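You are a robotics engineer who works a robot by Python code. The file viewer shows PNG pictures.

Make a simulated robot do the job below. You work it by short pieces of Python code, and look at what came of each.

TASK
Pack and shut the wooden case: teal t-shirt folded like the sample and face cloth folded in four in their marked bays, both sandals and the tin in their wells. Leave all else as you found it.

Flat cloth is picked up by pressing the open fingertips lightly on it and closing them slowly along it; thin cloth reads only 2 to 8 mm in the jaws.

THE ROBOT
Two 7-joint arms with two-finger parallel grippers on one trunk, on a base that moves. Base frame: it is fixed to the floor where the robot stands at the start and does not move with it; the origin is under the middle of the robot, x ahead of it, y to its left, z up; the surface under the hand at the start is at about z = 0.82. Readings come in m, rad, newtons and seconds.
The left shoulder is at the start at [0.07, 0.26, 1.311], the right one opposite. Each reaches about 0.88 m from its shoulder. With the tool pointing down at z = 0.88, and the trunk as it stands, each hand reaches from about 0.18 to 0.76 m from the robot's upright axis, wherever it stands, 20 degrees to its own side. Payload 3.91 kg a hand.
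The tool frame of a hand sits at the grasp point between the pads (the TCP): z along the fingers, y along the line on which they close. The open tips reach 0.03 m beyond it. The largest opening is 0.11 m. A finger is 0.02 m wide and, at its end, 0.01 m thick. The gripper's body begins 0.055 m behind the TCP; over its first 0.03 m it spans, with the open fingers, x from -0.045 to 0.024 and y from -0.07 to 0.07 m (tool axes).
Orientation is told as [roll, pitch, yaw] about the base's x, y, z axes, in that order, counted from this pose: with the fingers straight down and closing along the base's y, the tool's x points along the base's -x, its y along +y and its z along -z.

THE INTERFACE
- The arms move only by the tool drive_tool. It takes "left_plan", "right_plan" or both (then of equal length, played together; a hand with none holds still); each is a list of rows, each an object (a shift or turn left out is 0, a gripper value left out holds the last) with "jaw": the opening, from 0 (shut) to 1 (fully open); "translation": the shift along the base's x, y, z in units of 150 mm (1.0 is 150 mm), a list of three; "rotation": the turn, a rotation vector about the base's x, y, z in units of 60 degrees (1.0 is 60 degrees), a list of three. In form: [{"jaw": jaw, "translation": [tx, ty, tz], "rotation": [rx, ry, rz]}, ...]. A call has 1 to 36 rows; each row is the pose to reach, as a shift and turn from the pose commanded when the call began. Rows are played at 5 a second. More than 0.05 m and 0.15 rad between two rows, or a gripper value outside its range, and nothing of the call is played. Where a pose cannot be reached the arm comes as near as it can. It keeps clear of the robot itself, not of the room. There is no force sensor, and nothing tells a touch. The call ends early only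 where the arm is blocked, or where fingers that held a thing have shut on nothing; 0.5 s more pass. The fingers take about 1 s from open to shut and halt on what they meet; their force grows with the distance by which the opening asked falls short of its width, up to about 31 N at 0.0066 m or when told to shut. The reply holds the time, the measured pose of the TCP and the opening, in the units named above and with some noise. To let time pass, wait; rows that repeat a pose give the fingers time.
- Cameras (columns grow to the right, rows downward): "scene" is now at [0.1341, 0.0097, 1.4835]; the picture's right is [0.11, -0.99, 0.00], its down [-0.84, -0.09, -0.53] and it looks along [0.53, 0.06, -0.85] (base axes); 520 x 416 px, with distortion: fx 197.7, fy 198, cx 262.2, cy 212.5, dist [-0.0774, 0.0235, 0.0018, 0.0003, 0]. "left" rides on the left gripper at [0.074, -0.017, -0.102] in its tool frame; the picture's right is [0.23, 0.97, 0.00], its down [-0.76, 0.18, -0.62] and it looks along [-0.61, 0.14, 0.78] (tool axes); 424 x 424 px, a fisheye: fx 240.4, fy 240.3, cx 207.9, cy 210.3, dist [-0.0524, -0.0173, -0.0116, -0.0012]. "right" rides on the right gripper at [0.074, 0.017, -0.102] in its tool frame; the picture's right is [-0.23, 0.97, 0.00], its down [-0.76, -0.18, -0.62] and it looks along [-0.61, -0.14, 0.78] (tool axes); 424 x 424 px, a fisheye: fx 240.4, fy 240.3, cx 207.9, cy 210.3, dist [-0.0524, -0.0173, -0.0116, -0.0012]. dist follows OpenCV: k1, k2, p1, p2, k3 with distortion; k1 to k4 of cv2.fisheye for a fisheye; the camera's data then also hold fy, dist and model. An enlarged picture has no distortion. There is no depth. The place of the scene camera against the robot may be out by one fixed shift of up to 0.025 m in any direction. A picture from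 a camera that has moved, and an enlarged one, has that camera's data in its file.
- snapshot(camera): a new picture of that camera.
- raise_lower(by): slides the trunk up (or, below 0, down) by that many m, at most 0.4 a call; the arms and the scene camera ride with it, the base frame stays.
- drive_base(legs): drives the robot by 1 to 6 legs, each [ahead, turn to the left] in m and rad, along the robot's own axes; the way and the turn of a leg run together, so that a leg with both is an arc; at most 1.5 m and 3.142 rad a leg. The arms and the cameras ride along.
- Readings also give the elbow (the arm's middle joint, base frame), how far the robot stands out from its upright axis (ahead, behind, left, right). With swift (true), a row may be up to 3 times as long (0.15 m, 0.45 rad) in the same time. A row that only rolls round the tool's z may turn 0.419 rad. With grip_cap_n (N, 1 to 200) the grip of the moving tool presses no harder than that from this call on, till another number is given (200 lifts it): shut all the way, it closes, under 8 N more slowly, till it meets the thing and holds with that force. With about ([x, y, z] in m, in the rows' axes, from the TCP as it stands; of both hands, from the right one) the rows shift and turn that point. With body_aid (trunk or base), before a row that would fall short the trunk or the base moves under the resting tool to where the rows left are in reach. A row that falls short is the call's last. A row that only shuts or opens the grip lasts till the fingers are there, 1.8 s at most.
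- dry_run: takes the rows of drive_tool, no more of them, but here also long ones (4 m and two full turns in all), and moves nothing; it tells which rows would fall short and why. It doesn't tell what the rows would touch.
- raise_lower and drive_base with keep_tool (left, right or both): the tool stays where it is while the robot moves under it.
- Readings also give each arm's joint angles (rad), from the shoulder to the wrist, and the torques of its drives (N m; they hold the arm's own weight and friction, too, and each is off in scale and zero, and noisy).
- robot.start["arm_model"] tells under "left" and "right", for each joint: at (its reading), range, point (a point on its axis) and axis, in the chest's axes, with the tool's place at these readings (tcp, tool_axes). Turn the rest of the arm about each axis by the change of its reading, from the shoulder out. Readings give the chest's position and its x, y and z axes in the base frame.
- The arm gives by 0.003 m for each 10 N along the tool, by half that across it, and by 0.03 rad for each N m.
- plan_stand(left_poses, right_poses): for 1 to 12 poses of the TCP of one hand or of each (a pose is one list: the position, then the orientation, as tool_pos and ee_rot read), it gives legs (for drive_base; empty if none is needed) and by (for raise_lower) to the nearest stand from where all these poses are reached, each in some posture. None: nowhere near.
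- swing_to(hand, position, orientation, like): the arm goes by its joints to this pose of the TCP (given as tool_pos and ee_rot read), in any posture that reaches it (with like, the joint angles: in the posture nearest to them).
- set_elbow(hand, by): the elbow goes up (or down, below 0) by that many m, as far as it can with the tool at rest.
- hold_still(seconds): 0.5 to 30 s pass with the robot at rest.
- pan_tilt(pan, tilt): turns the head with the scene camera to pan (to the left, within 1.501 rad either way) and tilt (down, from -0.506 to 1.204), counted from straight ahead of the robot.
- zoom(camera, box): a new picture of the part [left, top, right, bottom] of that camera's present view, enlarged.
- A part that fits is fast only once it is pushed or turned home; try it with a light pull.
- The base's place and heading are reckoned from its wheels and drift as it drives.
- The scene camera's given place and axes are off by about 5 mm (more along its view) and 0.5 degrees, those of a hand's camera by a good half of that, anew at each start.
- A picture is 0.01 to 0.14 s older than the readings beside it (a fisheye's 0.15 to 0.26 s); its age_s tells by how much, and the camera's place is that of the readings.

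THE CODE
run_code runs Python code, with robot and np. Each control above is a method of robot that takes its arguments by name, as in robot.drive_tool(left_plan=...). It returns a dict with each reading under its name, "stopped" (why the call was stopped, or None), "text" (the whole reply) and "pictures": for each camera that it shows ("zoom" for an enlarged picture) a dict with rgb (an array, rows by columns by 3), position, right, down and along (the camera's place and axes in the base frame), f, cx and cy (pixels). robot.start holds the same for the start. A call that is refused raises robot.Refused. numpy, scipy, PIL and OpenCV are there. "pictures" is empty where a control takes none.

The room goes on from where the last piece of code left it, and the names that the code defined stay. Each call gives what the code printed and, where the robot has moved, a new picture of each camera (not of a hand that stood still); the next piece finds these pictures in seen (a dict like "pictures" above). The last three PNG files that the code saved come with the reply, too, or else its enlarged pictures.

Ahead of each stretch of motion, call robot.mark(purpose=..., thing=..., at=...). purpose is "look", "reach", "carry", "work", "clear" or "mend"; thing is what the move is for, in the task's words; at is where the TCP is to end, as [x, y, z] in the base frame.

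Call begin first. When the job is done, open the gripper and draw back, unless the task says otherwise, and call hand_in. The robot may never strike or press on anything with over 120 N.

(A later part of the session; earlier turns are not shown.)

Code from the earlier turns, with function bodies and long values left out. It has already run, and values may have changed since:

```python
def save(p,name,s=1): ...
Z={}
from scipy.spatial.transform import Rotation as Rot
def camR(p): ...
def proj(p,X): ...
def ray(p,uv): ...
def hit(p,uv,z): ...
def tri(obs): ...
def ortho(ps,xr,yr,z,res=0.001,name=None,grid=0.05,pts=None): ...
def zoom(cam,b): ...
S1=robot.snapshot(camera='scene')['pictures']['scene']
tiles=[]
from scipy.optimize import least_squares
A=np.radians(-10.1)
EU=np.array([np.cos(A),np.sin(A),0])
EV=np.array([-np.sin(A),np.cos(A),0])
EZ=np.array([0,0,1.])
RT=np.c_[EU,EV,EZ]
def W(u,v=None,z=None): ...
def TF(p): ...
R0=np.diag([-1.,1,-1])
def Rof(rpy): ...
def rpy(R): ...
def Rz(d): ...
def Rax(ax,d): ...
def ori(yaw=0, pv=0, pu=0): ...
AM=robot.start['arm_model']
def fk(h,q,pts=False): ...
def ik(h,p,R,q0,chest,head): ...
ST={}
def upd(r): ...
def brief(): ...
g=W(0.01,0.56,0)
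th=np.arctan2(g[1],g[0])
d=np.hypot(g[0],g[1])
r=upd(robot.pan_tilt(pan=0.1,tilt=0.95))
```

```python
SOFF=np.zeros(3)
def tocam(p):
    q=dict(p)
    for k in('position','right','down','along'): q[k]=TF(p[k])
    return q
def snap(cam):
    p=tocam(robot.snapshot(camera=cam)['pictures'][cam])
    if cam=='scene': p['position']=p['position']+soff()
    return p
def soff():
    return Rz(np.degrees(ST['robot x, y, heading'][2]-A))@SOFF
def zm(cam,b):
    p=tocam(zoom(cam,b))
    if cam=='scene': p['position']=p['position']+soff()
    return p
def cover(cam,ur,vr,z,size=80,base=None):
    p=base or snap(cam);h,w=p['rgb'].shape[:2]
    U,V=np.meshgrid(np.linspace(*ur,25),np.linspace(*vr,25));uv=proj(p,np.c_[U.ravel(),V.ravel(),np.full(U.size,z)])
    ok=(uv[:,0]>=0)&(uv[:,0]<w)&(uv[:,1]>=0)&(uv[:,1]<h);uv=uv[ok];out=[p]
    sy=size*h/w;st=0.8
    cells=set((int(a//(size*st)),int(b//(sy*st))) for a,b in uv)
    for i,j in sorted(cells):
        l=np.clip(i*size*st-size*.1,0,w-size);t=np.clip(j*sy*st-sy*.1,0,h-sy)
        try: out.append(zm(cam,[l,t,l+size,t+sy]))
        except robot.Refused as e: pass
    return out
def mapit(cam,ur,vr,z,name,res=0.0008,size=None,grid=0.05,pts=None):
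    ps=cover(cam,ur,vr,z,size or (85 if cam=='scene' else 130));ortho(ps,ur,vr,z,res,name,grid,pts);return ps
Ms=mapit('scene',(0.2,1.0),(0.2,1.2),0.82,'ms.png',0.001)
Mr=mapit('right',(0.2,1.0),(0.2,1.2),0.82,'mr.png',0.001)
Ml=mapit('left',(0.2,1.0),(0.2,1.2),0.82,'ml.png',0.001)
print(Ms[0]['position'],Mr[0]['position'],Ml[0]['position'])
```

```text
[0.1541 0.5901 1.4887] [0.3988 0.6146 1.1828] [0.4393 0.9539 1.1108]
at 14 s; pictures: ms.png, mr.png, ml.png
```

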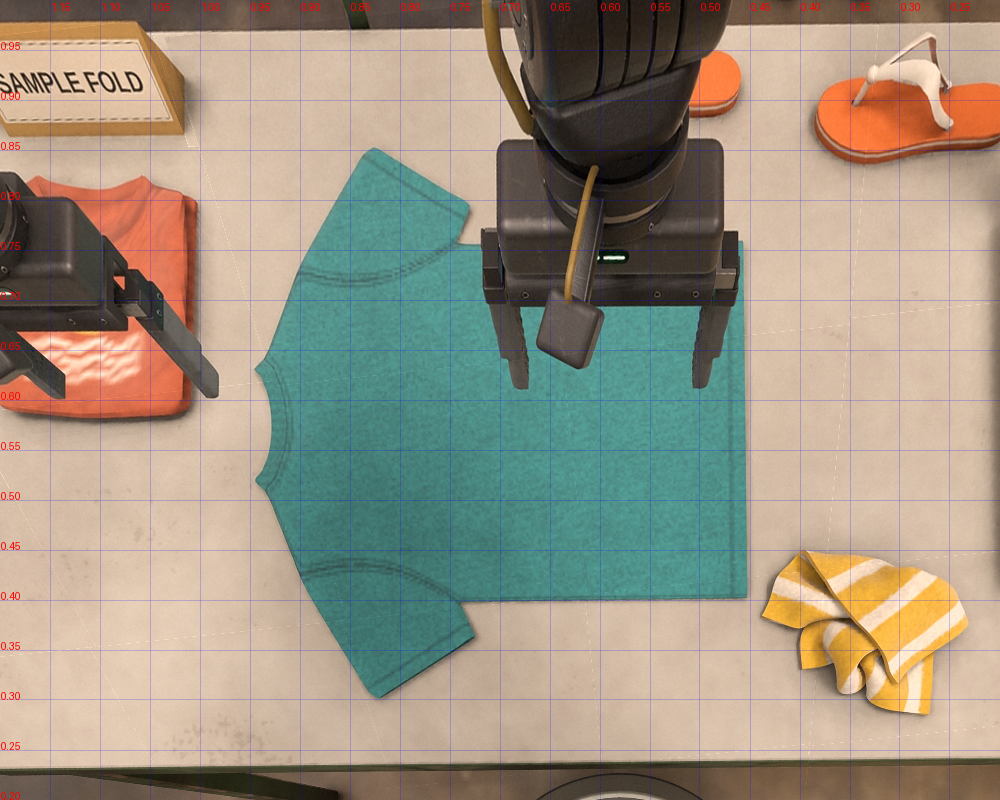

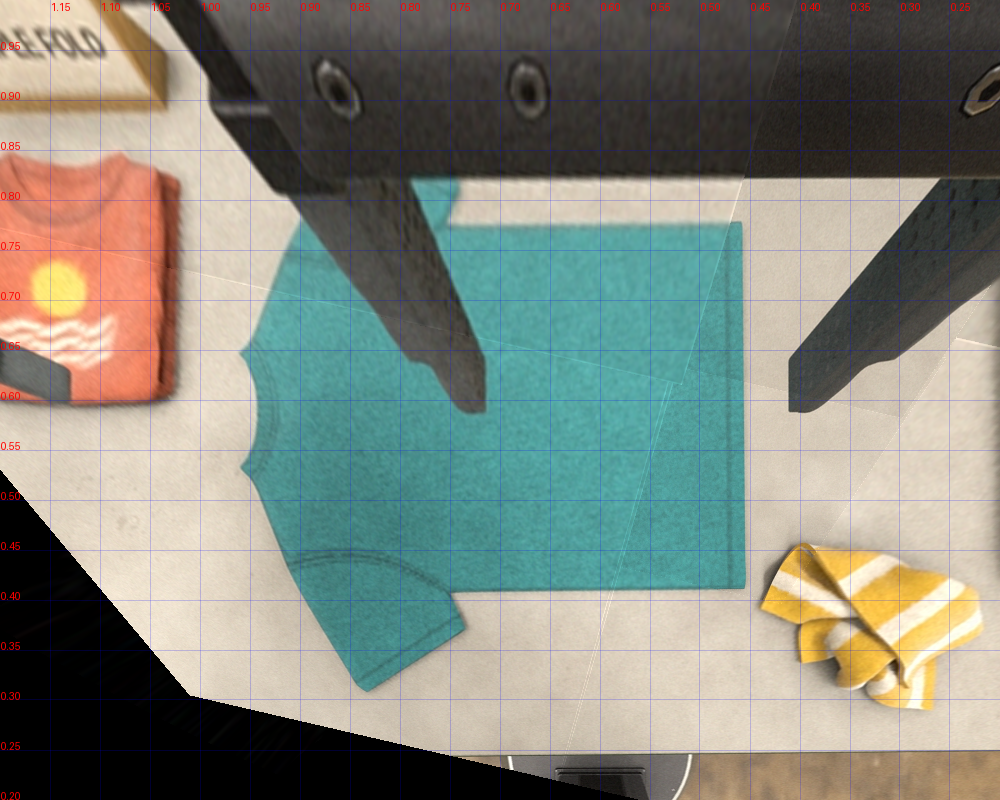

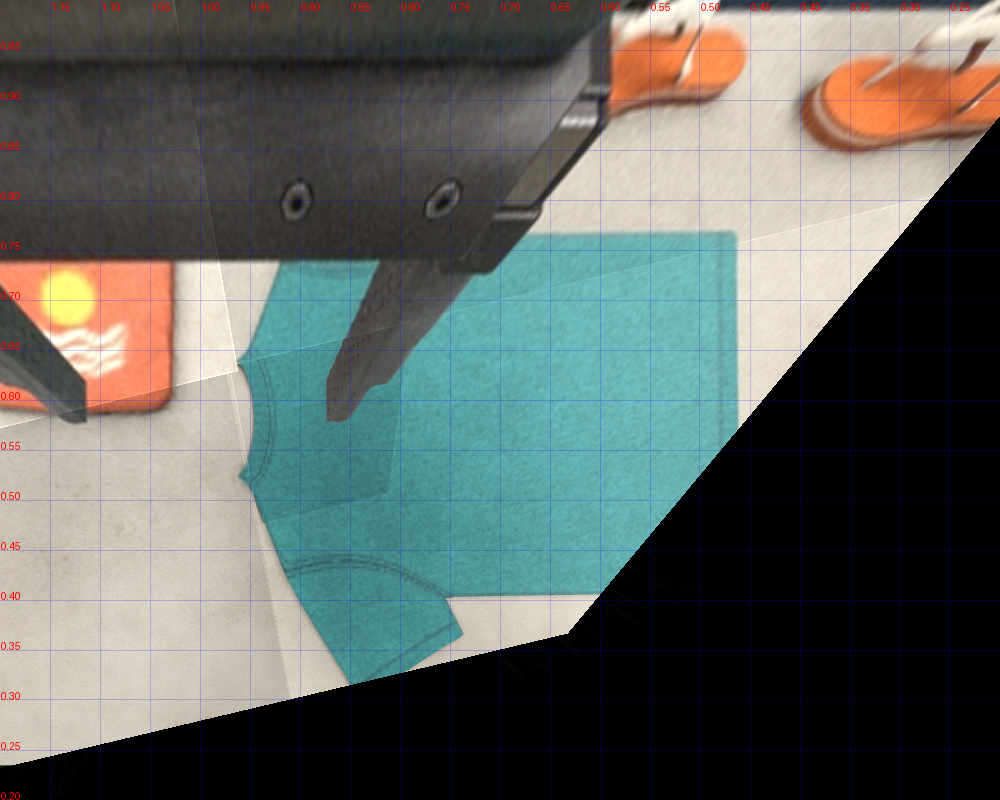

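```python
from scipy.interpolate import PchipInterpolator
from scipy.spatial.transform import Slerp
SOFF=np.array([0,0.006,0.017])
CMD={};JAW={'left':1.0,'right':1.0}
def resync(hs=('left','right')):
    for h in hs: CMD[h]=(TF(ST[h+'_tool_pos']),Rof(ST[h+'_ee_rot']))
resync()
def P(u,v,z,yaw=None,pv=0,pu=0,w=None,R=None):
    return (np.array([u,v,z],float),R if R is not None else (None if yaw is None else ori(yaw,pv,pu)),None if w is None else w/0.11)
def mkrows(wp,step=0.035,astep=0.12,ns=None,smooth=True,start=None):
    hs=list(wp);n=len(wp[hs[0]]);L={}
    for h in hs:
        l=[(CMD[h][0],CMD[h][1],JAW[h])]
        for p,R,j in wp[h]: l.append((p,l[-1][1] if R is None else R,l[-1][2] if j is None else j))
        L[h]=l
    cnt=[]
    for i in range(n):
        c=max(max(np.linalg.norm(L[h][i+1][0]-L[h][i][0])/(step[i] if np.ndim(step) else step),Rot.from_matrix(L[h][i+1][1]@L[h][i][1].T).magnitude()/astep) for h in hs)
        c=max(1,int(np.ceil(c-1e-6)))
        if ns and ns[i]: c=max(c,ns[i])
        cnt.append(c)
    T=np.r_[0,np.cumsum(cnt)];t=np.arange(1,T[-1]+1);out={}
    for h in hs:
        ps=np.array([x[0] for x in L[h]])
        pp=PchipInterpolator(T,ps)(t) if smooth and n>1 else np.c_[[np.interp(t,T,ps[:,k]) for k in range(3)]].T
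        Rs=Slerp(T,Rot.from_matrix(np.array([x[1] for x in L[h]])))(t).as_matrix()
        js=np.interp(t,T,[x[2] for x in L[h]])
        out[h]=list(zip(pp,Rs,js))
    return out
def toplan(h,seq):
    p0,Rr=CMD[h]
    return [dict(jaw=float(np.clip(j,0,1)),translation=(W(p-p0)/0.15).tolist(),rotation=(Rot.from_matrix(R@Rr.T).as_rotvec()/np.radians(60)).tolist()) for p,R,j in seq]
def play(seqs,**kw):
    n=len(next(iter(seqs.values())));r=None
    for s in range(0,n,36):
        r=upd(robot.drive_tool(**{h+'_plan':toplan(h,q[s:s+36]) for h,q in seqs.items()},**kw))
        for h,q in seqs.items():
            p,R,j=q[s:s+36][-1];CMD[h]=(p,R);JAW[h]=j
        if r['stopped']:
            print('STOPPED',r['stopped']);print(r['text']);resync(list(seqs));break
    for h in seqs: print(h,'err mm',np.round(1000*(TF(ST[h+'_tool_pos'])-CMD[h][0]),1),'deg',np.round(np.degrees(Rot.from_matrix(RT.T@Rof(ST[h+'_ee_rot'])@CMD[h][1].T@RT).as_rotvec()),2))
    return r
def go(left=None,right=None,step=0.035,astep=0.12,ns=None,smooth=True,**kw):
    wp={h:w for h,w in(('left',left),('right',right)) if w}
    for k in range(6):
        s=mkrows(wp,step,astep,ns,smooth)
        m=max(np.linalg.norm(np.diff(np.array([CMD[h][0]]+[x[0] for x in s[h]]),axis=0),axis=1).max() for h in s)
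        if m<0.049: break
        step=np.array(step)*0.88 if np.ndim(step) else step*0.88
    return play(s,**kw)
def dry(left=None,right=None,step=0.1,astep=0.35,**kw):
    wp={h:w for h,w in(('left',left),('right',right)) if w}
    s=mkrows(wp,step,astep,None,False)
    r=robot.dry_run(**{h+'_plan':toplan(h,q) for h,q in s.items()},**kw);print(len(next(iter(s.values()))),'rows:',r['text']);return r
def mark(purpose,thing,p): robot.mark(purpose=purpose,thing=thing,at=[float(x) for x in W(np.array(p[0] if isinstance(p,tuple) and not np.isscalar(p[0]) else p,float))])
dry(left=[P(0.355,0.81,0.91,-90),P(0.355,0.81,0.845),P(0.48,0.81,0.95),P(0.60,0.81,0.86,-90,35)],
    right=[P(0.435,0.485,0.91,-90),P(0.435,0.485,0.845),P(0.48,0.485,0.89),P(0.53,0.485,0.86,-90,35)]);
```

```text
10 rows: left hand would fall short: row 10 (row 10: joint 3 at its end (1 is at the shoulder); short by 0.034 m and 0.14 rad; another posture of the arm reaches the last pose; with body_aid the robot looks for a place from which the rows are in reach)
right hand would fall short: row 10 (row 10: joint 3 at its end (1 is at the shoulder); short by 0.004 m and 0.052 rad; another posture of the arm reaches the last pose; with body_aid the robot looks for a place from which the rows are in reach)
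at 14 s; pictures: scene
```

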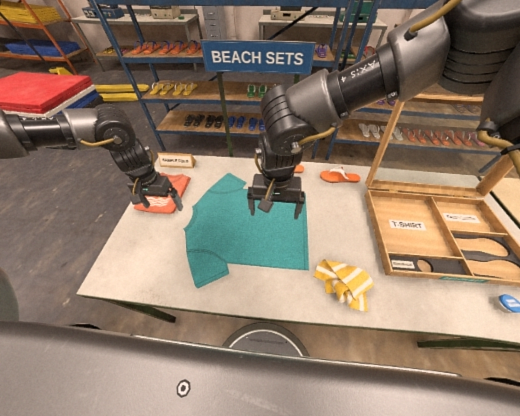

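```python
for pv in (25,15):
  dry(left=[P(0.355,0.81,0.91,-90),P(0.355,0.81,0.845),P(0.48,0.81,0.95),P(0.60,0.81,0.86,-90,pv)],
    right=[P(0.435,0.485,0.91,-90),P(0.435,0.485,0.845),P(0.48,0.485,0.89),P(0.53,0.485,0.86,-90,pv+10)]);
for u in (0.74,0.76,0.78):
  dry(left=[P(0.6,0.81,0.91,-90),P(u,0.81,0.88),P(u,0.81,0.845)]);
print(robot.plan_stand(left_poses=[list(W(0.81,0.81,0.845))+list(rpy(ori(-90))),list(W(0.55,0.81,0.86))+list(rpy(ori(-90,-35)))],right_poses=[list(W(0.745,0.485,0.845))+list(rpy(ori(-90)))]))
for h in('left','right'):
    x,R,Pp=fk(h,np.zeros(7),True);print(h,x,R,Pp)
```

```text
10 rows: left hand would fall short: row 10 (row 10: joint 3 at its end (1 is at the shoulder); short by 0.013 m and 0.035 rad; another posture of the arm reaches the last pose; with body_aid the robot looks for a place from which the rows are in reach)
right hand would fall short: row 10 (row 10: joint 3 at its end (1 is at the shoulder); short by 0.004 m and 0.052 rad; another posture of the arm reaches the last pose; with body_aid the robot looks for a place from which the rows are in reach)
10 rows: every row is in reach
8 rows: left hand would fall short: row 7, 8 (row 7: joint 3 at its end (1 is at the shoulder); short by 0.037 m and 0.0 rad; the last pose is in reach with the trunk moved by -0.1 m; with body_aid the robot looks for a place from which the rows are in reach)
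8 rows: left hand would fall short: row 7, 8 (row 7: joint 3 at its end (1 is at the shoulder); short by 0.056 m and 0.0 rad; the last pose is in reach with the trunk moved by -0.15 m; with body_aid the robot looks for a place from which the rows are in reach)
8 rows: left hand would fall short: row 7, 8 (row 7: joint 3 at its end (1 is at the shoulder); short by 0.076 m and 0.0 rad; no clear posture reaches the last pose from here; it does with the base 0.1 m ahead and 0.0 to the left and the trunk moved by -0.15; with body_aid the robot looks for a place from which the rows are in reach)
{'stopped': None, 'text': 'legs: [[0.225, 0.0]]\nby: 0.0', 'legs': [[0.225, 0.0]], 'by': 0.0, 'pictures': {}}
left [ 0.07    0.2601 -0.8779] [[-1.      0.      0.0002]
 [ 0.      1.     -0.    ]
 [-0.0002 -0.     -1.    ]] [[ 0.0698  0.1875  0.0001]
 [ 0.0698  0.2598  0.0001]
 [ 0.0698  0.2599 -0.1134]
 [ 0.1009  0.2599 -0.3783]
 [ 0.0699  0.26   -0.6103]
 [ 0.07    0.26   -0.6879]
 [ 0.07    0.26   -0.7429]]
right [ 0.0699 -0.2603 -0.878 ] [[-1.     -0.0001  0.0002]
 [-0.0001  1.      0.0001]
 [-0.0002  0.     -1.    ]] [[ 0.0698 -0.1881  0.    ]
 [ 0.0698 -0.2605 -0.    ]
 [ 0.0699 -0.2604 -0.1135]
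 [ 0.1009 -0.2604 -0.3784]
 [ 0.07   -0.2603 -0.6105]
 [ 0.0699 -0.2603 -0.688 ]
 [ 0.0699 -0.2603 -0.743 ]]
at 14 s; pictures: scene
```

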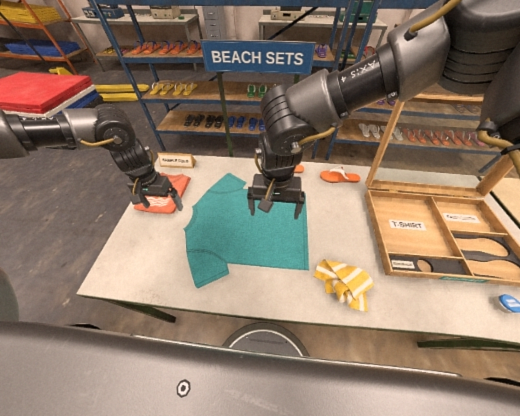

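```python
mark('reach','teal t-shirt near sleeve and hem corner',[0.358,0.81,0.885])
go(left=[P(0.38,0.83,0.95,-75,w=0.055),P(0.358,0.81,0.885,-90,w=0.042)],right=[P(0.44,0.495,0.97,-75,w=0.055),P(0.435,0.485,0.885,-90,w=0.042)]);brief()
Mr2=mapit('right',(0.28,0.6),(0.3,0.62),0.817,'mr.png',0.0004,size=180,grid=0.02)
Ml2=mapit('left',(0.22,0.54),(0.62,0.94),0.817,'ml.png',0.0004,size=180,grid=0.02)
```

```text
left err mm [-0.4 -0.1 -0.3] deg [0.23 0.   0.18]
right err mm [-0.1 -0.8 -0.2] deg [-0.    0.11  0.18]
left uvz [0.3576 0.8099 0.8847] rpy [  0.    0.2 -89.8] w 0.042 q [1.436, 0.546, -2.126, 2.222, -1.121, -0.459, 1.602] tq [17.74, 1.45, 5.2, 3.22, 0.11, 0.02, 0.13]
right uvz [0.4349 0.4842 0.8848] rpy [ -0.1   0.  -89.8] w 0.0416 q [1.553, 0.138, -2.194, 1.866, -0.97, -0.187, -1.464] tq [27.95, -0.67, 7.39, 0.59, 0.05, -0.01, 0.02]
base uv [0.0172 0.5779] head 0.25 chest z 1.3105 t 17.6 stopped None
at 18 s; pictures: scene, right, left, mr.png, ml.png
```

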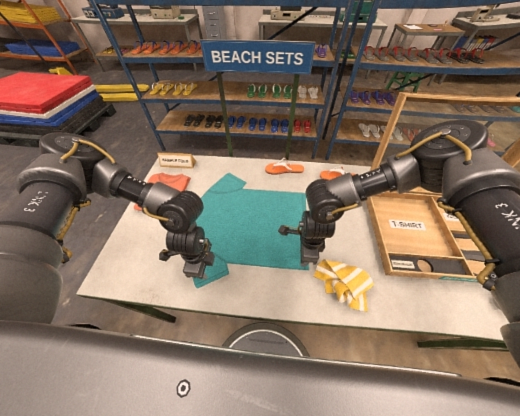

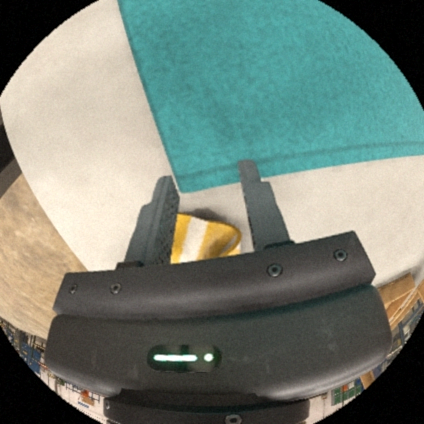

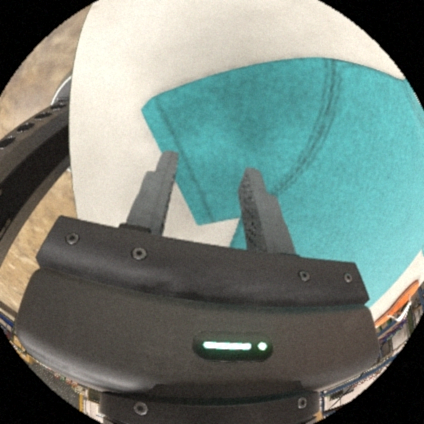

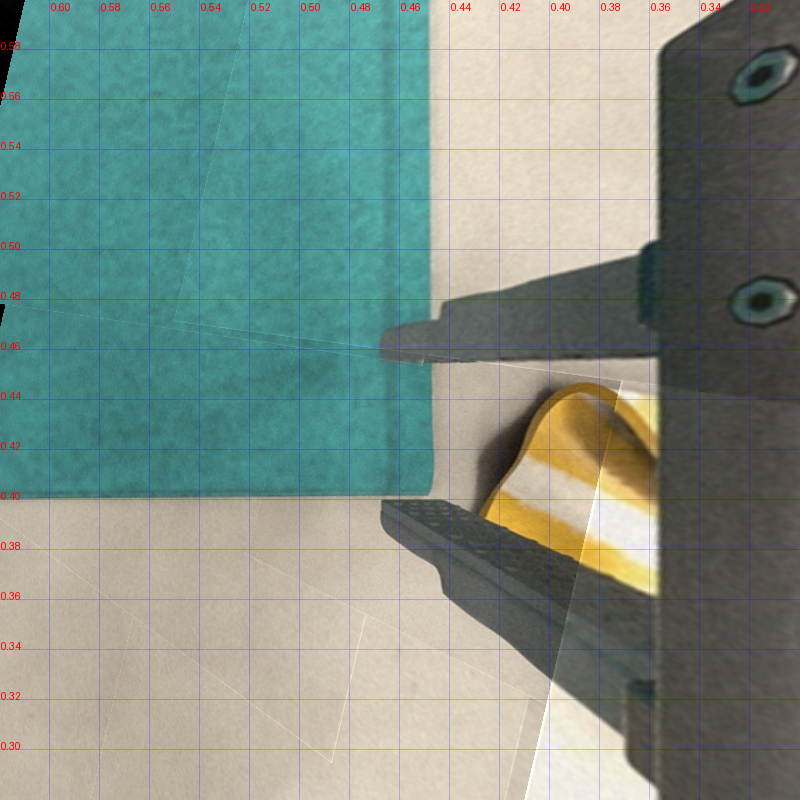

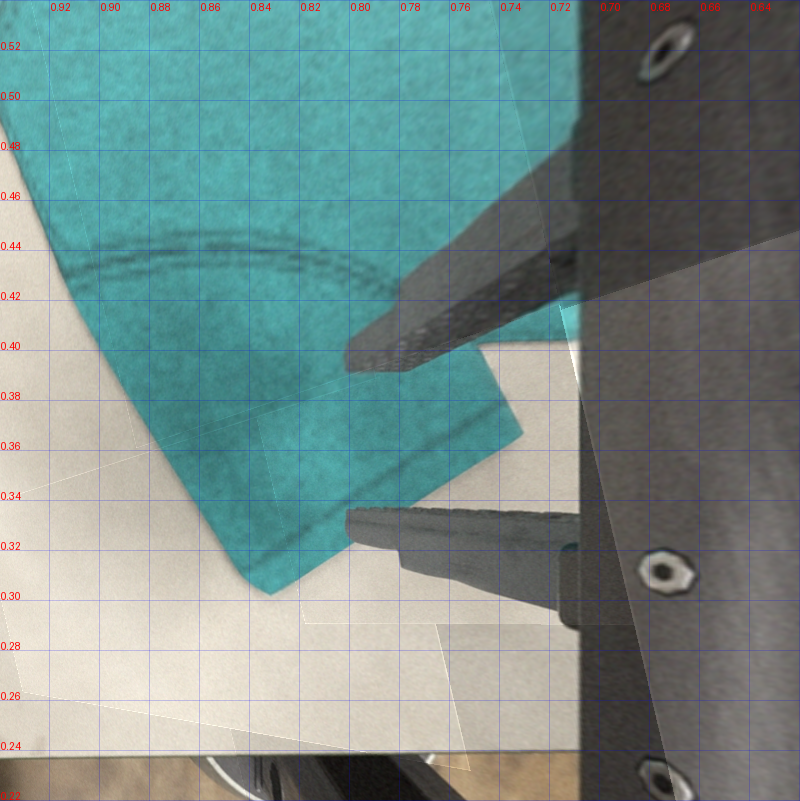

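```python
OBS=[]  # (hand, raw picture, name, uv)
def ob(h,p,z,**k):
    for n,(u,v) in k.items(): OBS.append((h,p,n,proj(p,[u,v,z])[0]))
ob('right',Mr[0],0.82,nh=(0.412,0.455),fh=(0.778,0.458),ua=(0.408,0.749),cl=(0.372,0.735),nn=(0.532,0.960),nf=(0.646,0.961),tip=(0.309,0.833))
ob('left',Ml[0],0.82,fh=(0.768,0.463),ua=(0.403,0.754),cl=(0.366,0.737),nn=(0.524,0.961),nf=(0.635,0.963))
ob('right',Mr2[0],0.817,nh=(0.4015,0.4475))
ob('left',Ml2[0],0.817,ua=(0.402,0.748),cl=(0.3665,0.730),tip=(0.302,0.8315))
KN=[]
def kn(h,p,z,X,uv): KN.append((h,p,np.array(X),proj(p,[uv[0],uv[1],z])[0]))
kn('right',Mr2[0],0.817,[0.4349-0.0208,0.4842,0.8548],(0.400,0.455));kn('right',Mr2[0],0.817,[0.4349+0.0208,0.4842,0.8548],(0.455,0.455))
kn('left',Ml2[0],0.817,[0.3576-0.021,0.8099,0.8547],(0.3365,0.7885));kn('left',Ml2[0],0.817,[0.3576+0.021,0.8099,0.8547],(0.391,0.7885))
def corr(p,c):
    q=dict(p);M=camR(p);q['position']=p['position']+c[:3]@M
    M2=Rot.from_rotvec(c[3:]).as_matrix()@M;q['right'],q['down'],q['along']=M2;return q
names=sorted(set(o[2] for o in OBS))
def res(x):
    C={'left':x[:6],'right':x[6:12]};z=x[12];pts=x[13:].reshape(-1,2);r=[]
    for h,p,n,uv in OBS: r+=list((proj(corr(p,C[h]),[*pts[names.index(n)],z])[0]-uv)/0.7)
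    for h,p,X,uv in KN: r+=list((proj(corr(p,C[h]),X)[0]-uv)/1.0)
    for h in C: r+=list(C[h][:3]/0.003)+list(C[h][3:]/0.005)
    return np.array(r)
x0=np.r_[np.zeros(12),0.818,np.concatenate([hit(*[(o[1],o[3]) for o in OBS if o[2]==n][0],0.818)[0][:2] for n in names])]
s=least_squares(res,x0);cov=np.linalg.inv(s.jac.T@s.jac)
print(s.x[:6],s.x[6:12],'z',s.x[12],np.sqrt(cov[12,12]),'cost',s.cost);print(dict(zip(names,s.x[13:].reshape(-1,2))))
CAL={'left':s.x[:6],'right':s.x[6:12]}
z=zm('left',[0,40,200,300]);save(z,'t.png',1.5)
```

```text
[-0.0006 -0.0001 -0.0012 -0.0023  0.0013  0.0009] [ 0.0003 -0.0046 -0.0022 -0.0062 -0.0013  0.0039] z 0.8204955782893306 0.001417831392334346 cost 6.421099697456646
{'cl': array([0.3648, 0.7346]), 'fh': array([0.7671, 0.4624]), 'nf': array([0.6343, 0.9613]), 'nh': array([0.405 , 0.4568]), 'nn': array([0.5228, 0.9596]), 'tip': array([0.3015, 0.8333]), 'ua': array([0.4001, 0.7509])}
at 18 s; pictures: t.png
```

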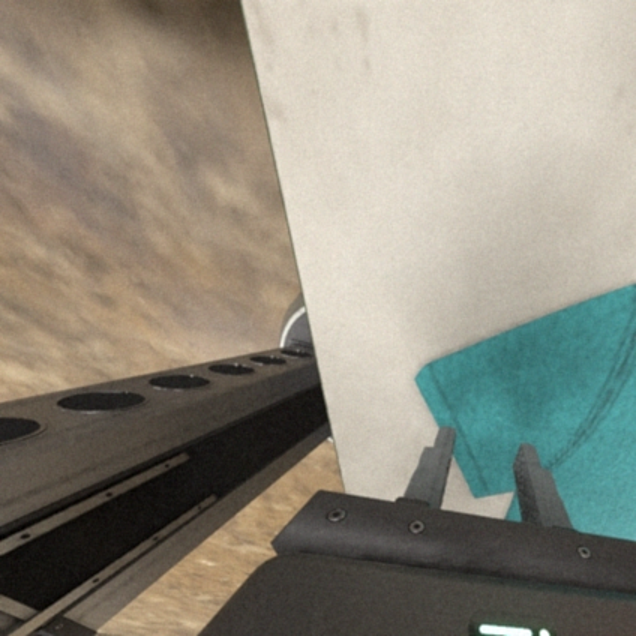

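```python
def snap(cam):
    return fix(cam,robot.snapshot(camera=cam)['pictures'][cam])
def fix(cam,p):
    p=tocam(p)
    if cam=='scene': p['position']=p['position']+soff()
    else: p=corr(p,CAL[cam])
    return p
def zm(cam,b): return fix(cam,zoom(cam,b))
for n,pp in dict(bl=[(0,398),(280,347)],fl=[(0,525),(320,368)],fr=[(120,610),(330,435)]).items():
    d=ray(z,np.array(pp)/1.5);print(n,np.degrees(np.arctan2(-d[:,1],-d[:,0])),d[:,2],z['position'])
```

```text
bl [21.9128 22.5857] [-0.4263 -0.7856] [0.3404 0.8827 0.9868]
fl [32.9465 30.2011] [-0.2829 -0.8241] [0.3404 0.8827 0.9868]
fr [46.6305 46.9153] [-0.2207 -0.7468] [0.3404 0.8827 0.9868]
at 18 s; pictures: none, as the robot has not moved
```

```python
go(left=[P(0.349,0.808,0.858),P(0.349,0.808,0.848)],right=[P(0.432,0.476,0.858),P(0.432,0.476,0.848)],ns=[3,3]);brief()
```

```text
left err mm [-0.1 -0.8  4.3] deg [ 0.17  0.11 -0.22]
right err mm [-0.   0.2  3.4] deg [ 0.   -0.29  0.18]
left uvz [0.3489 0.8072 0.8523] rpy [ -0.1   0.2 -90.2] w 0.042 q [1.347, 0.538, -2.136, 2.154, -1.08, -0.52, 1.532] tq [13.85, 0.93, 3.45, 2.24, 0.32, 0.15, 0.14]
right uvz [0.432  0.4762 0.8514] rpy [  0.3   0.  -89.8] w 0.0416 q [1.442, 0.175, -2.159, 1.801, -0.998, -0.258, -1.55] tq [24.35, 0.22, 6.47, 1.1, 0.32, -0.06, 0.11]
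base uv [0.0172 0.5779] head 0.25 chest z 1.3111 t 19.2 stopped None
at 19 s; pictures: scene, right, left
```

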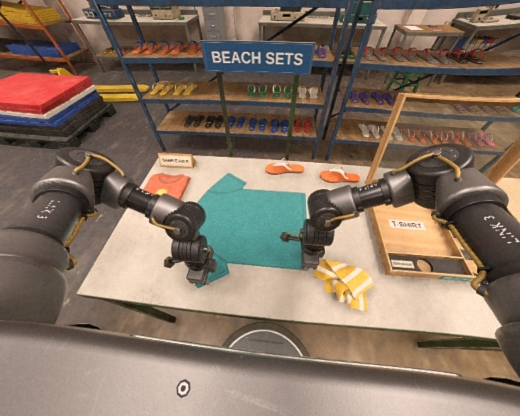

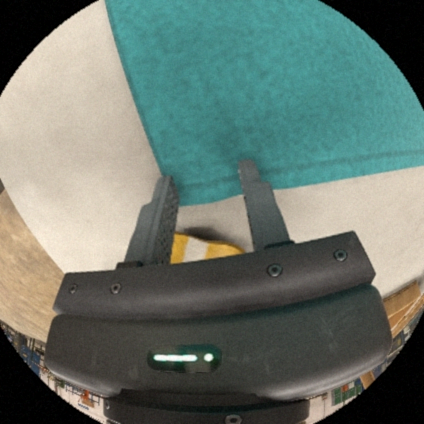

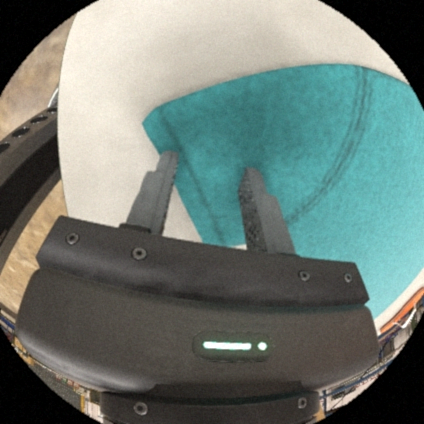

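```python
mark('work','teal t-shirt: pinch near side',[0.367,0.808,0.85])
go(left=[P(0.352,0.808,0.8502,w=0.036),P(0.368,0.808,0.8502,w=0.0),P(0.368,0.808,0.8502,w=0.0)],right=[P(0.435,0.476,0.8495,w=0.036),P(0.451,0.476,0.8495,w=0),P(0.451,0.476,0.8495,w=0)],ns=[1,8,1],smooth=False);brief()
def hz(h,name=None,b=(110,70,310,270),s=1.5):
    z=zm(h,b);save(z,name or h+'_z.png',s);return z
hz('left');hz('right');
```

```text
left err mm [-0.7 -0.6  2.3] deg [ 0.    0.11 -0.22]
right err mm [-1.1  0.4  2.2] deg [-0.11 -0.23  0.12]
left uvz [0.3673 0.8074 0.8525] rpy [ -0.1   0.  -90.2] w 0.0038 q [1.36, 0.545, -2.117, 2.103, -1.07, -0.475, 1.478] tq [16.71, 1.69, 4.63, 1.91, 0.14, -0.12, 0.04]
right uvz [0.4499 0.4764 0.8517] rpy [  0.2  -0.1 -89.9] w 0.0046 q [1.449, 0.173, -2.154, 1.742, -0.991, -0.22, -1.597] tq [27.81, -0.58, 6.67, -0.43, 0.22, -0.1, -0.01]
base uv [0.0172 0.5779] head 0.25 chest z 1.3109 t 21.3 stopped None
at 21 s; pictures: scene, right, left, left_z.png, right_z.png
```

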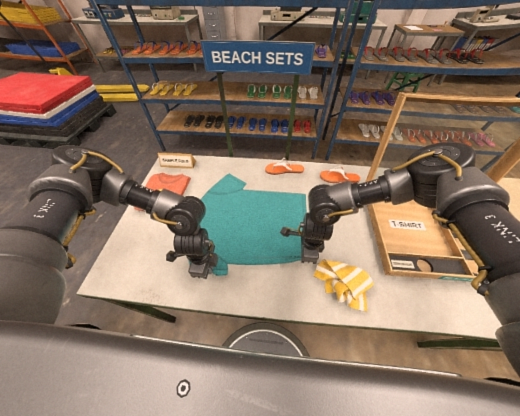

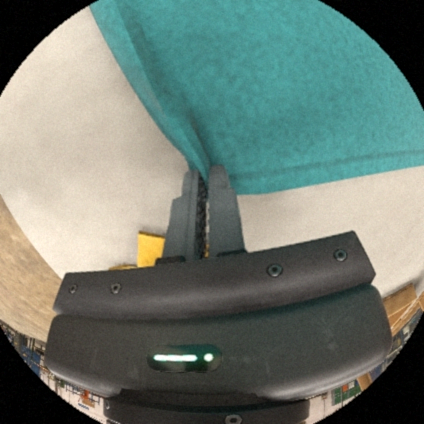

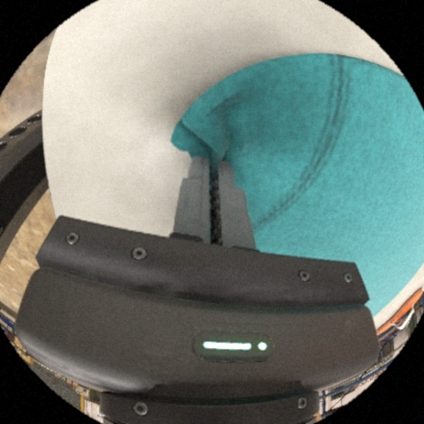

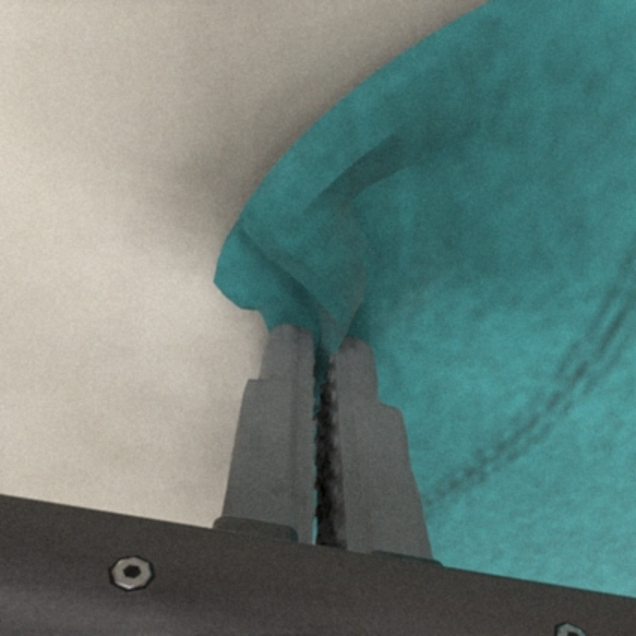

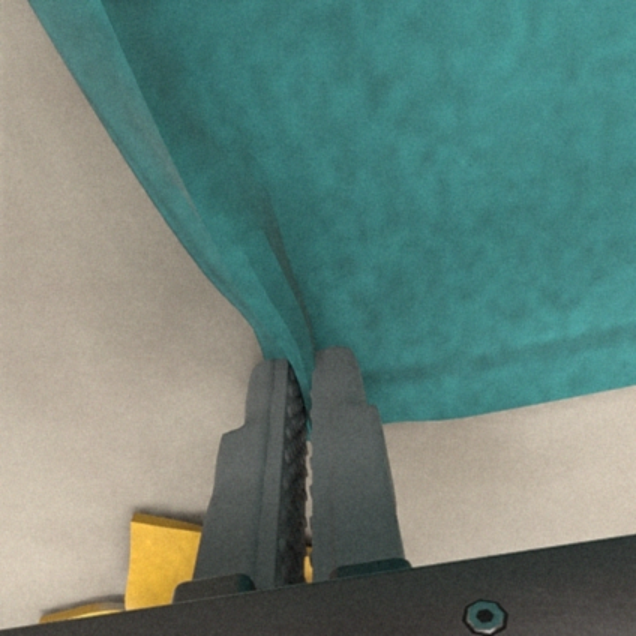

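```python
def tipP(u,v,z,yaw,pv=0,pu=0,w=None):
    R=ori(yaw,pv,pu);d=TF(R[:,2]);return (np.array([u,v,z])-0.03*d,R,None if w is None else w/0.11)
def arc(u0,u1,v0,v1,hgt,z0,z1,yaw,pv1,n=6,pv0=0):
    o=[]
    for i in range(1,n+1):
        t=i/n;s=(1-np.cos(np.pi*t))/2
        o.append(tipP(u0+(u1-u0)*s,v0+(v1-v0)*s,z0+(z1-z0)*t+hgt*np.sin(np.pi*t),yaw,pv0+(pv1-pv0)*t))
    return o
Lp=arc(0.368,0.591,0.808,0.808,0.092,0.822,0.835,-90,14);Rp=arc(0.451,0.517,0.476,0.475,0.028,0.822,0.837,-90,24)
mark('work','teal t-shirt: fold near side in',Lp[-1])
go(left=Lp,right=Rp,ns=[3]*6);brief()
hz('left',b=(60,20,360,320));hz('right',b=(60,20,360,320));
z=zm('scene',[180,165,330,295]);save(z,'s.png',2)
```

```text
left err mm [ 0.2 -0.1 -0.1] deg [-0.29 -0.31  0.18]
right err mm [ 0.1  0.8 -0. ] deg [-0.23 -0.11  0.  ]
left uvz [0.5985 0.8079 0.864 ] rpy [-13.7  -0.3 -89.8] w 0.0036 q [1.426, 0.15, -2.21, 0.833, -1.14, 0.48, 0.757] tq [25.86, 0.68, 3.52, -1.97, -0.18, 0.18, 0.13]
right uvz [0.5293 0.4758 0.8644] rpy [-23.9  -0.2 -90. ] w 0.0042 q [1.438, -0.042, -2.279, 0.953, -1.114, 0.639, -2.093] tq [32.74, -1.12, 5.32, -2.88, -0.42, 0.22, 0.06]
base uv [0.0172 0.5779] head 0.25 chest z 1.3118 t 25.3 stopped None
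at 26 s; pictures: scene, right, left, left_z.png, right_z.png, s.png
```

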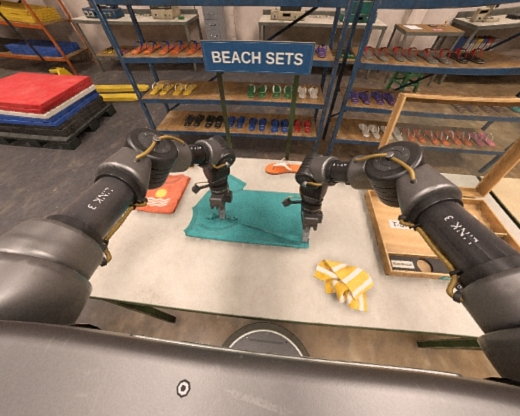

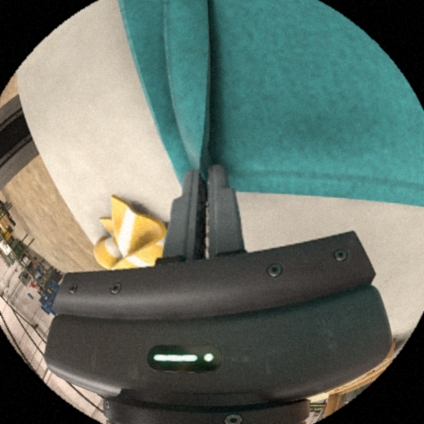

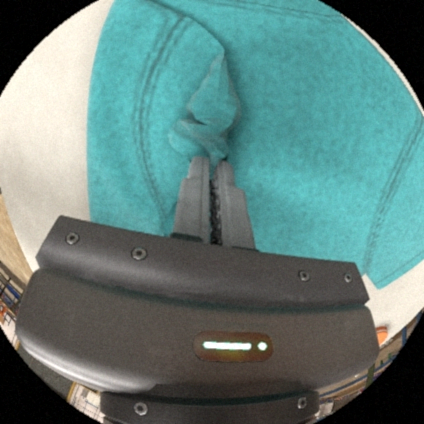

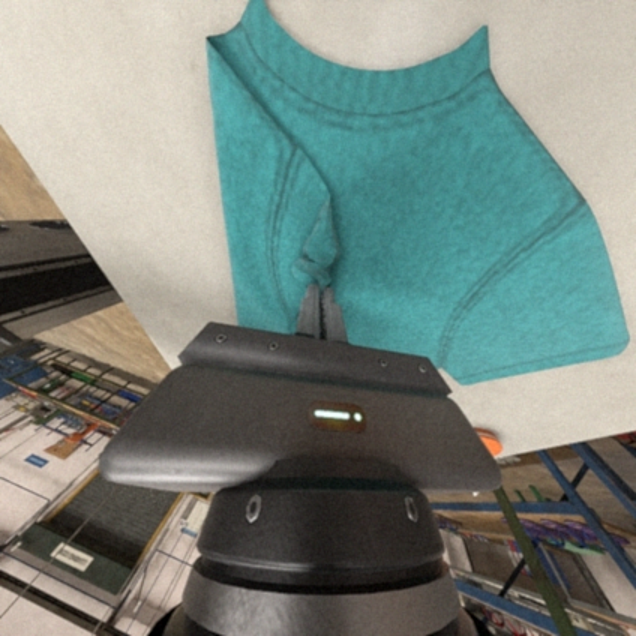

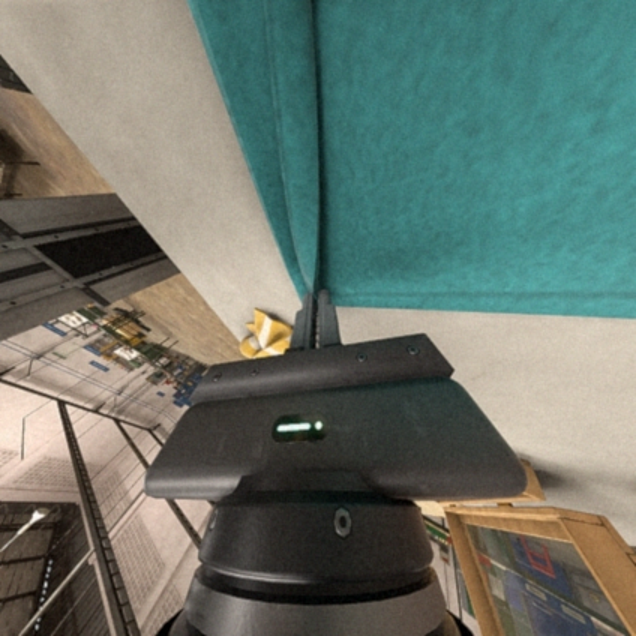

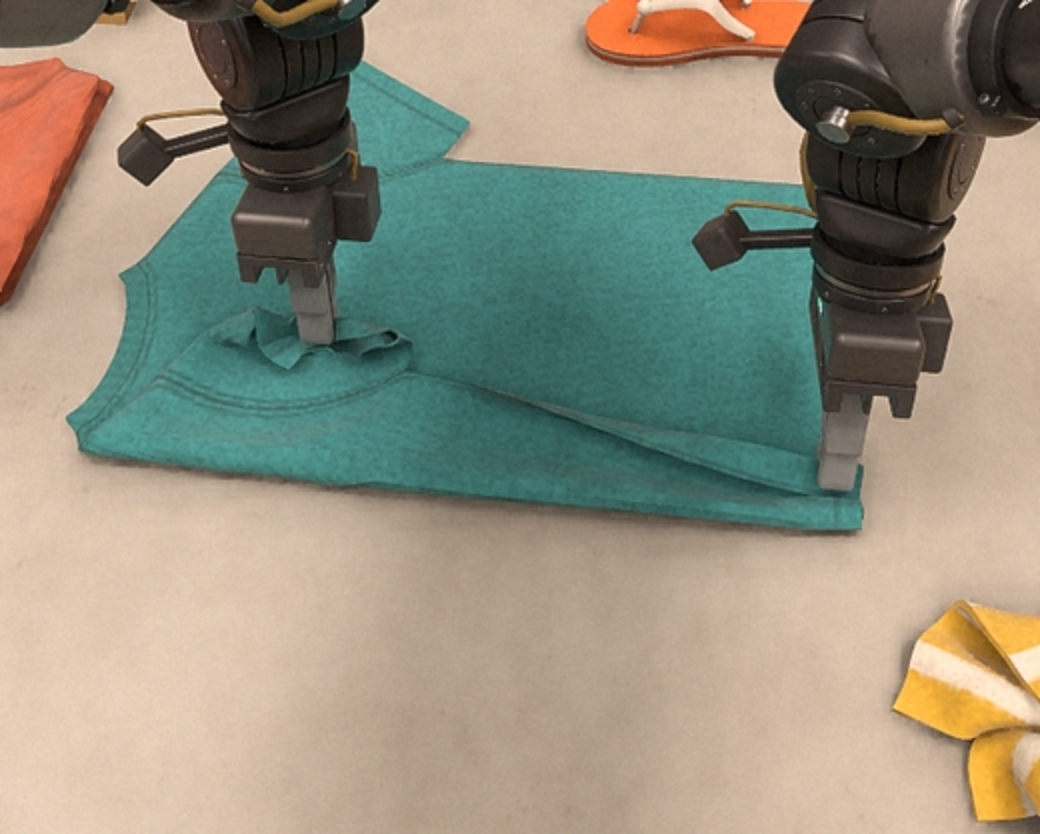

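```python
M=mapit('scene',(0.4,0.9),(0.38,1.02),0.825,'ms.png',0.0006,grid=0.02)
M=mapit('right',(0.42,0.62),(0.42,0.66),0.828,'mr.png',0.0003,size=150,grid=0.02)
M=mapit('left',(0.44,0.72),(0.72,1.0),0.828,'ml.png',0.00035,size=150,grid=0.02)
```

```text
at 26 s; pictures: ms.png, mr.png, ml.png
```

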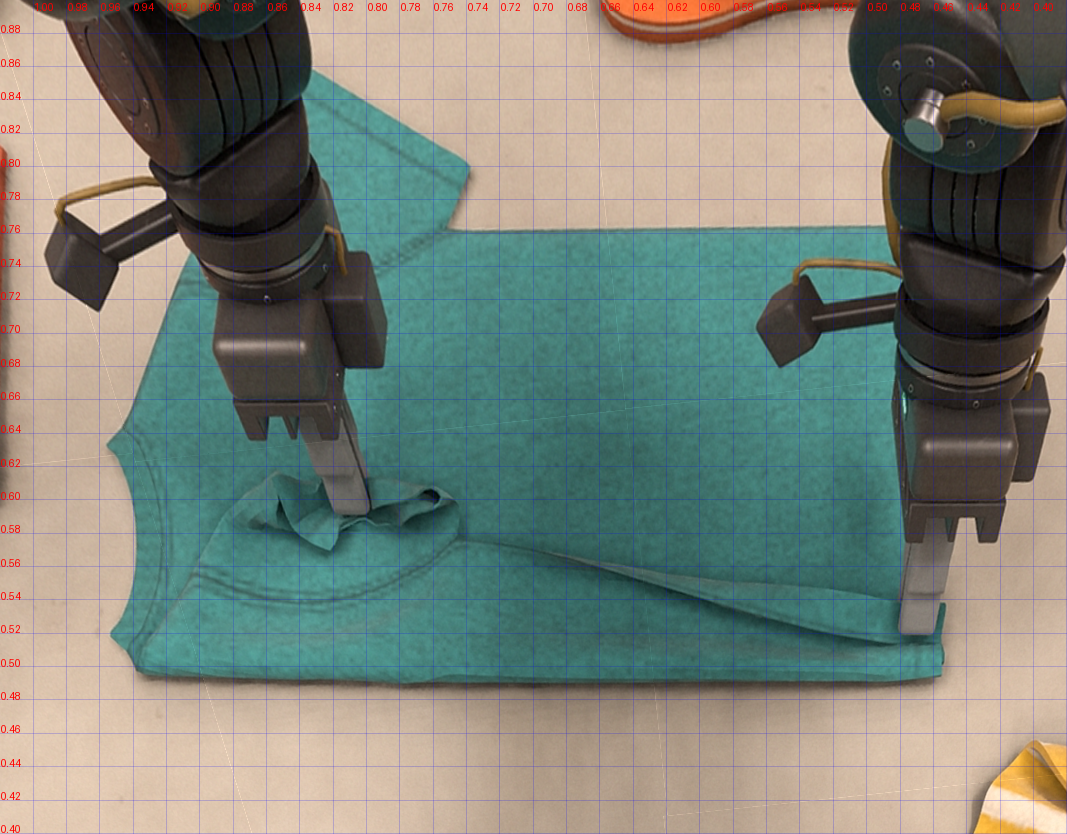

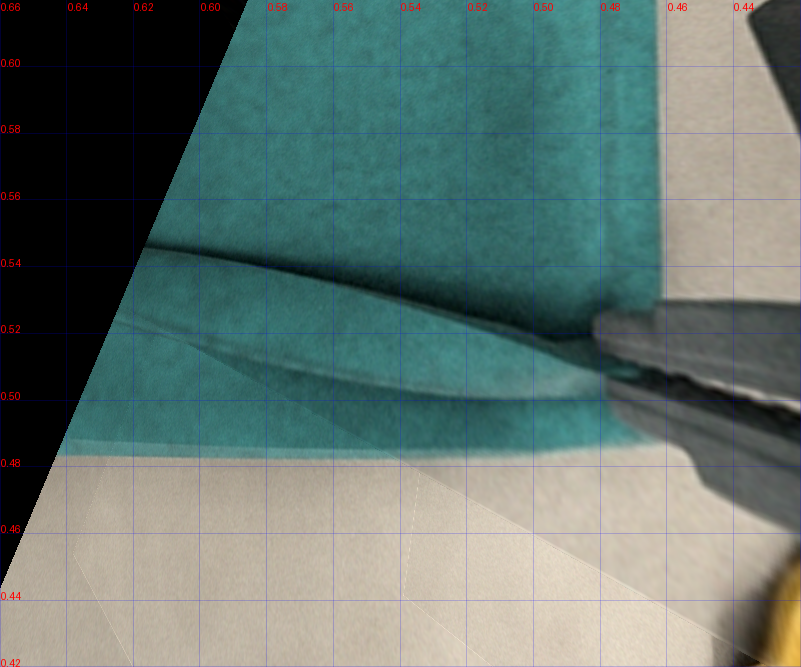

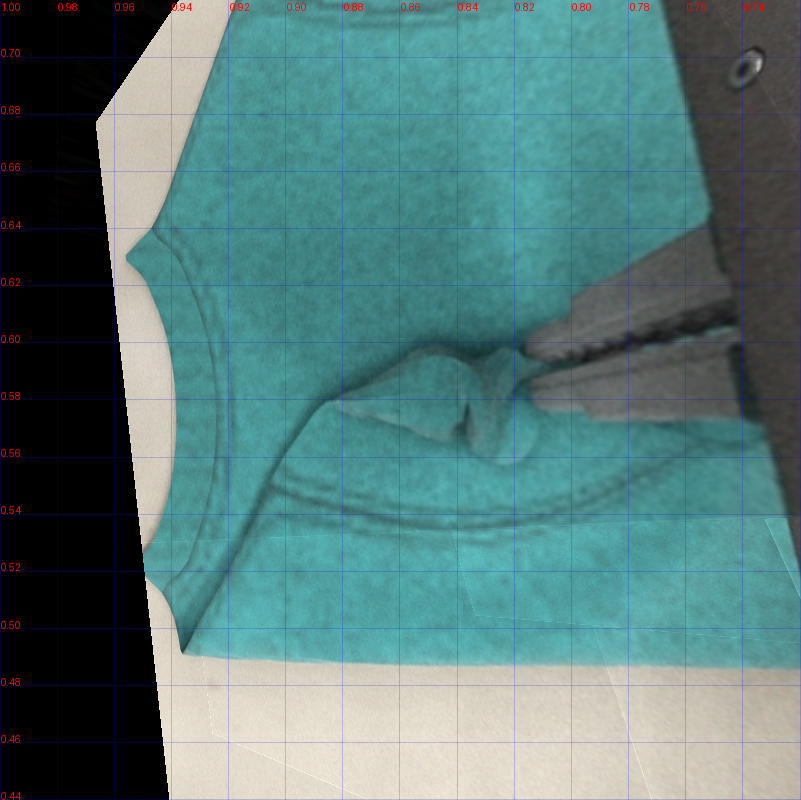

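```python
Lp=[tipP(0.603,0.808,0.835,-90,8,w=0.028),tipP(0.63,0.808,0.832,-90,2,w=0.035),tipP(0.665,0.808,0.834,-90,0,w=0.04),tipP(0.685,0.808,0.875,-90,0,w=0.042)]
Rp=[tipP(0.529,0.475,0.837,-90,16,w=0.028),tipP(0.555,0.475,0.833,-90,6,w=0.035),tipP(0.59,0.475,0.834,-90,0,w=0.04),tipP(0.63,0.478,0.875,-90,0,w=0.042)]
dry(left=Lp,right=Rp)
mark('clear','teal t-shirt near side',Lp[-1])
go(left=Lp,right=Rp,ns=[4,3,3,3]);brief()
M=mapit('scene',(0.4,0.9),(0.38,1.02),0.825,'ms.png',0.0006,grid=0.02)
```

```text
4 rows: every row is in reach
left err mm [-0.3 -0.1  0.1] deg [ 0.17 -0.17  0.18]
right err mm [-0.2  0.3  0.3] deg [ 0.11  0.23 -0.11]
left uvz [0.6847 0.8079 0.9051] rpy [  0.2   0.2 -89.8] w 0.0416 q [1.47, 0.093, -2.218, 0.642, -1.058, 0.435, 0.7] tq [26.78, 0.07, 2.67, -3.3, -0.04, 0.08, 0.09]
right uvz [0.6298 0.4783 0.9053] rpy [ -0.2   0.1 -90.1] w 0.0405 q [1.541, 0.009, -2.213, 1.012, -0.991, 0.302, -2.033] tq [35.67, -0.45, 6.46, -3.13, 0.12, -0.01, -0.03]
base uv [0.0172 0.5779] head 0.25 chest z 1.3118 t 28.7 stopped None
at 29 s; pictures: scene, right, left, ms.png
```

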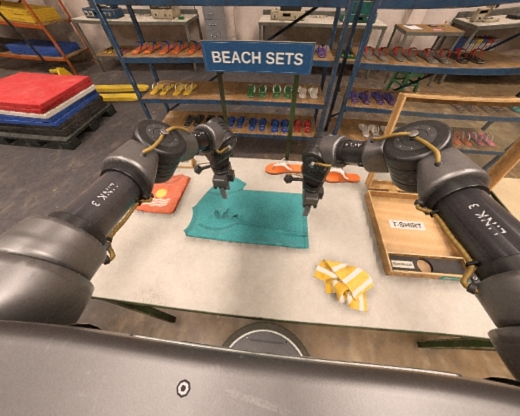

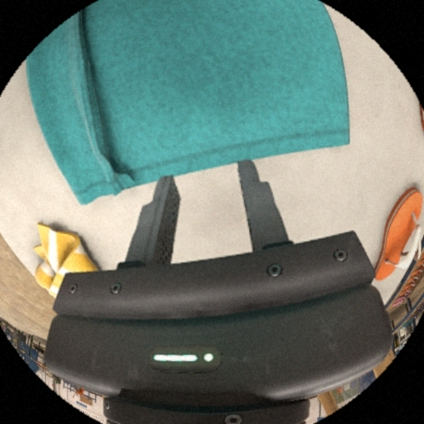

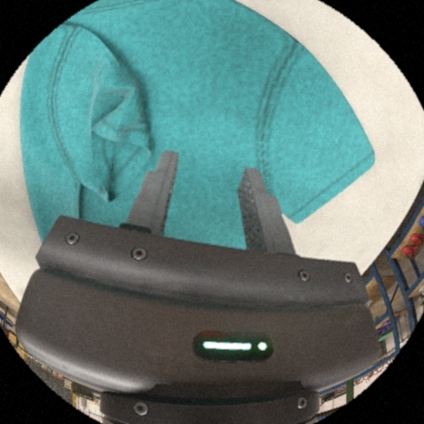

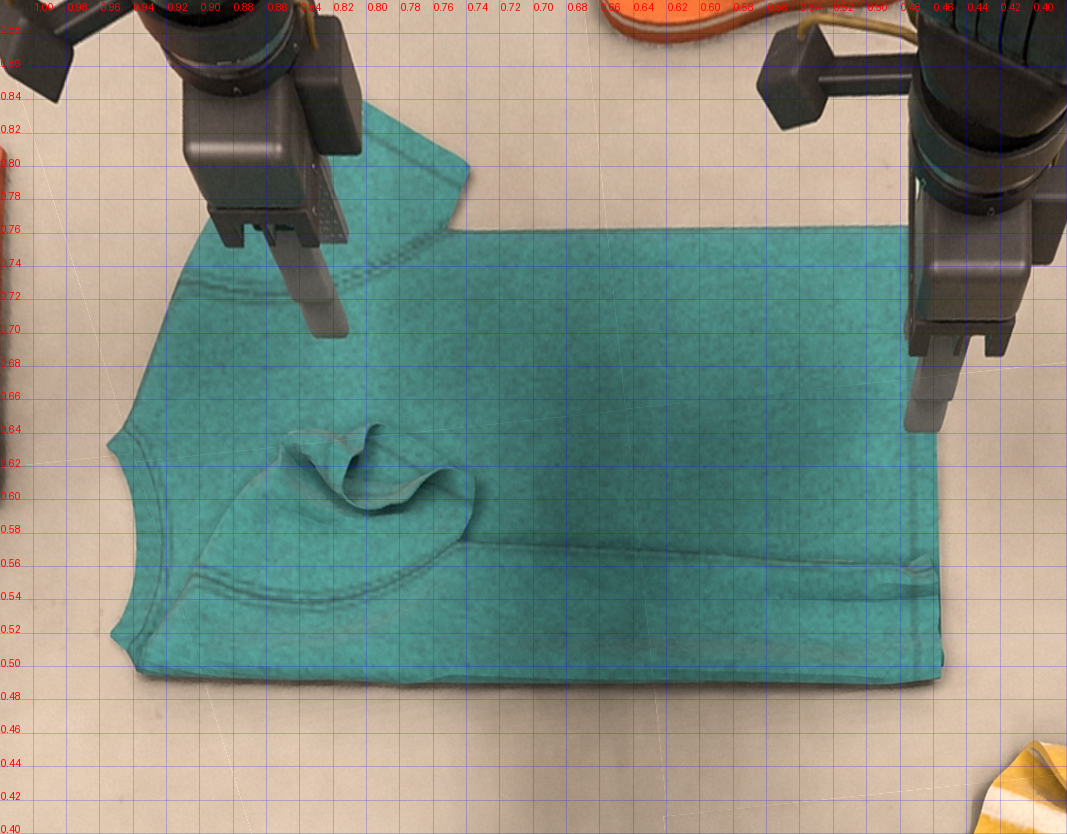

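```python
za=zm('scene',[202,192,256,235]);save(za,'s.png',2)
zb=hz('left',b=(50,50,220,220),s=2)
zc=hz('right',b=(60,110,170,220),s=1.5)
```

```text
at 29 s; pictures: s.png, left_z.png, right_z.png
```

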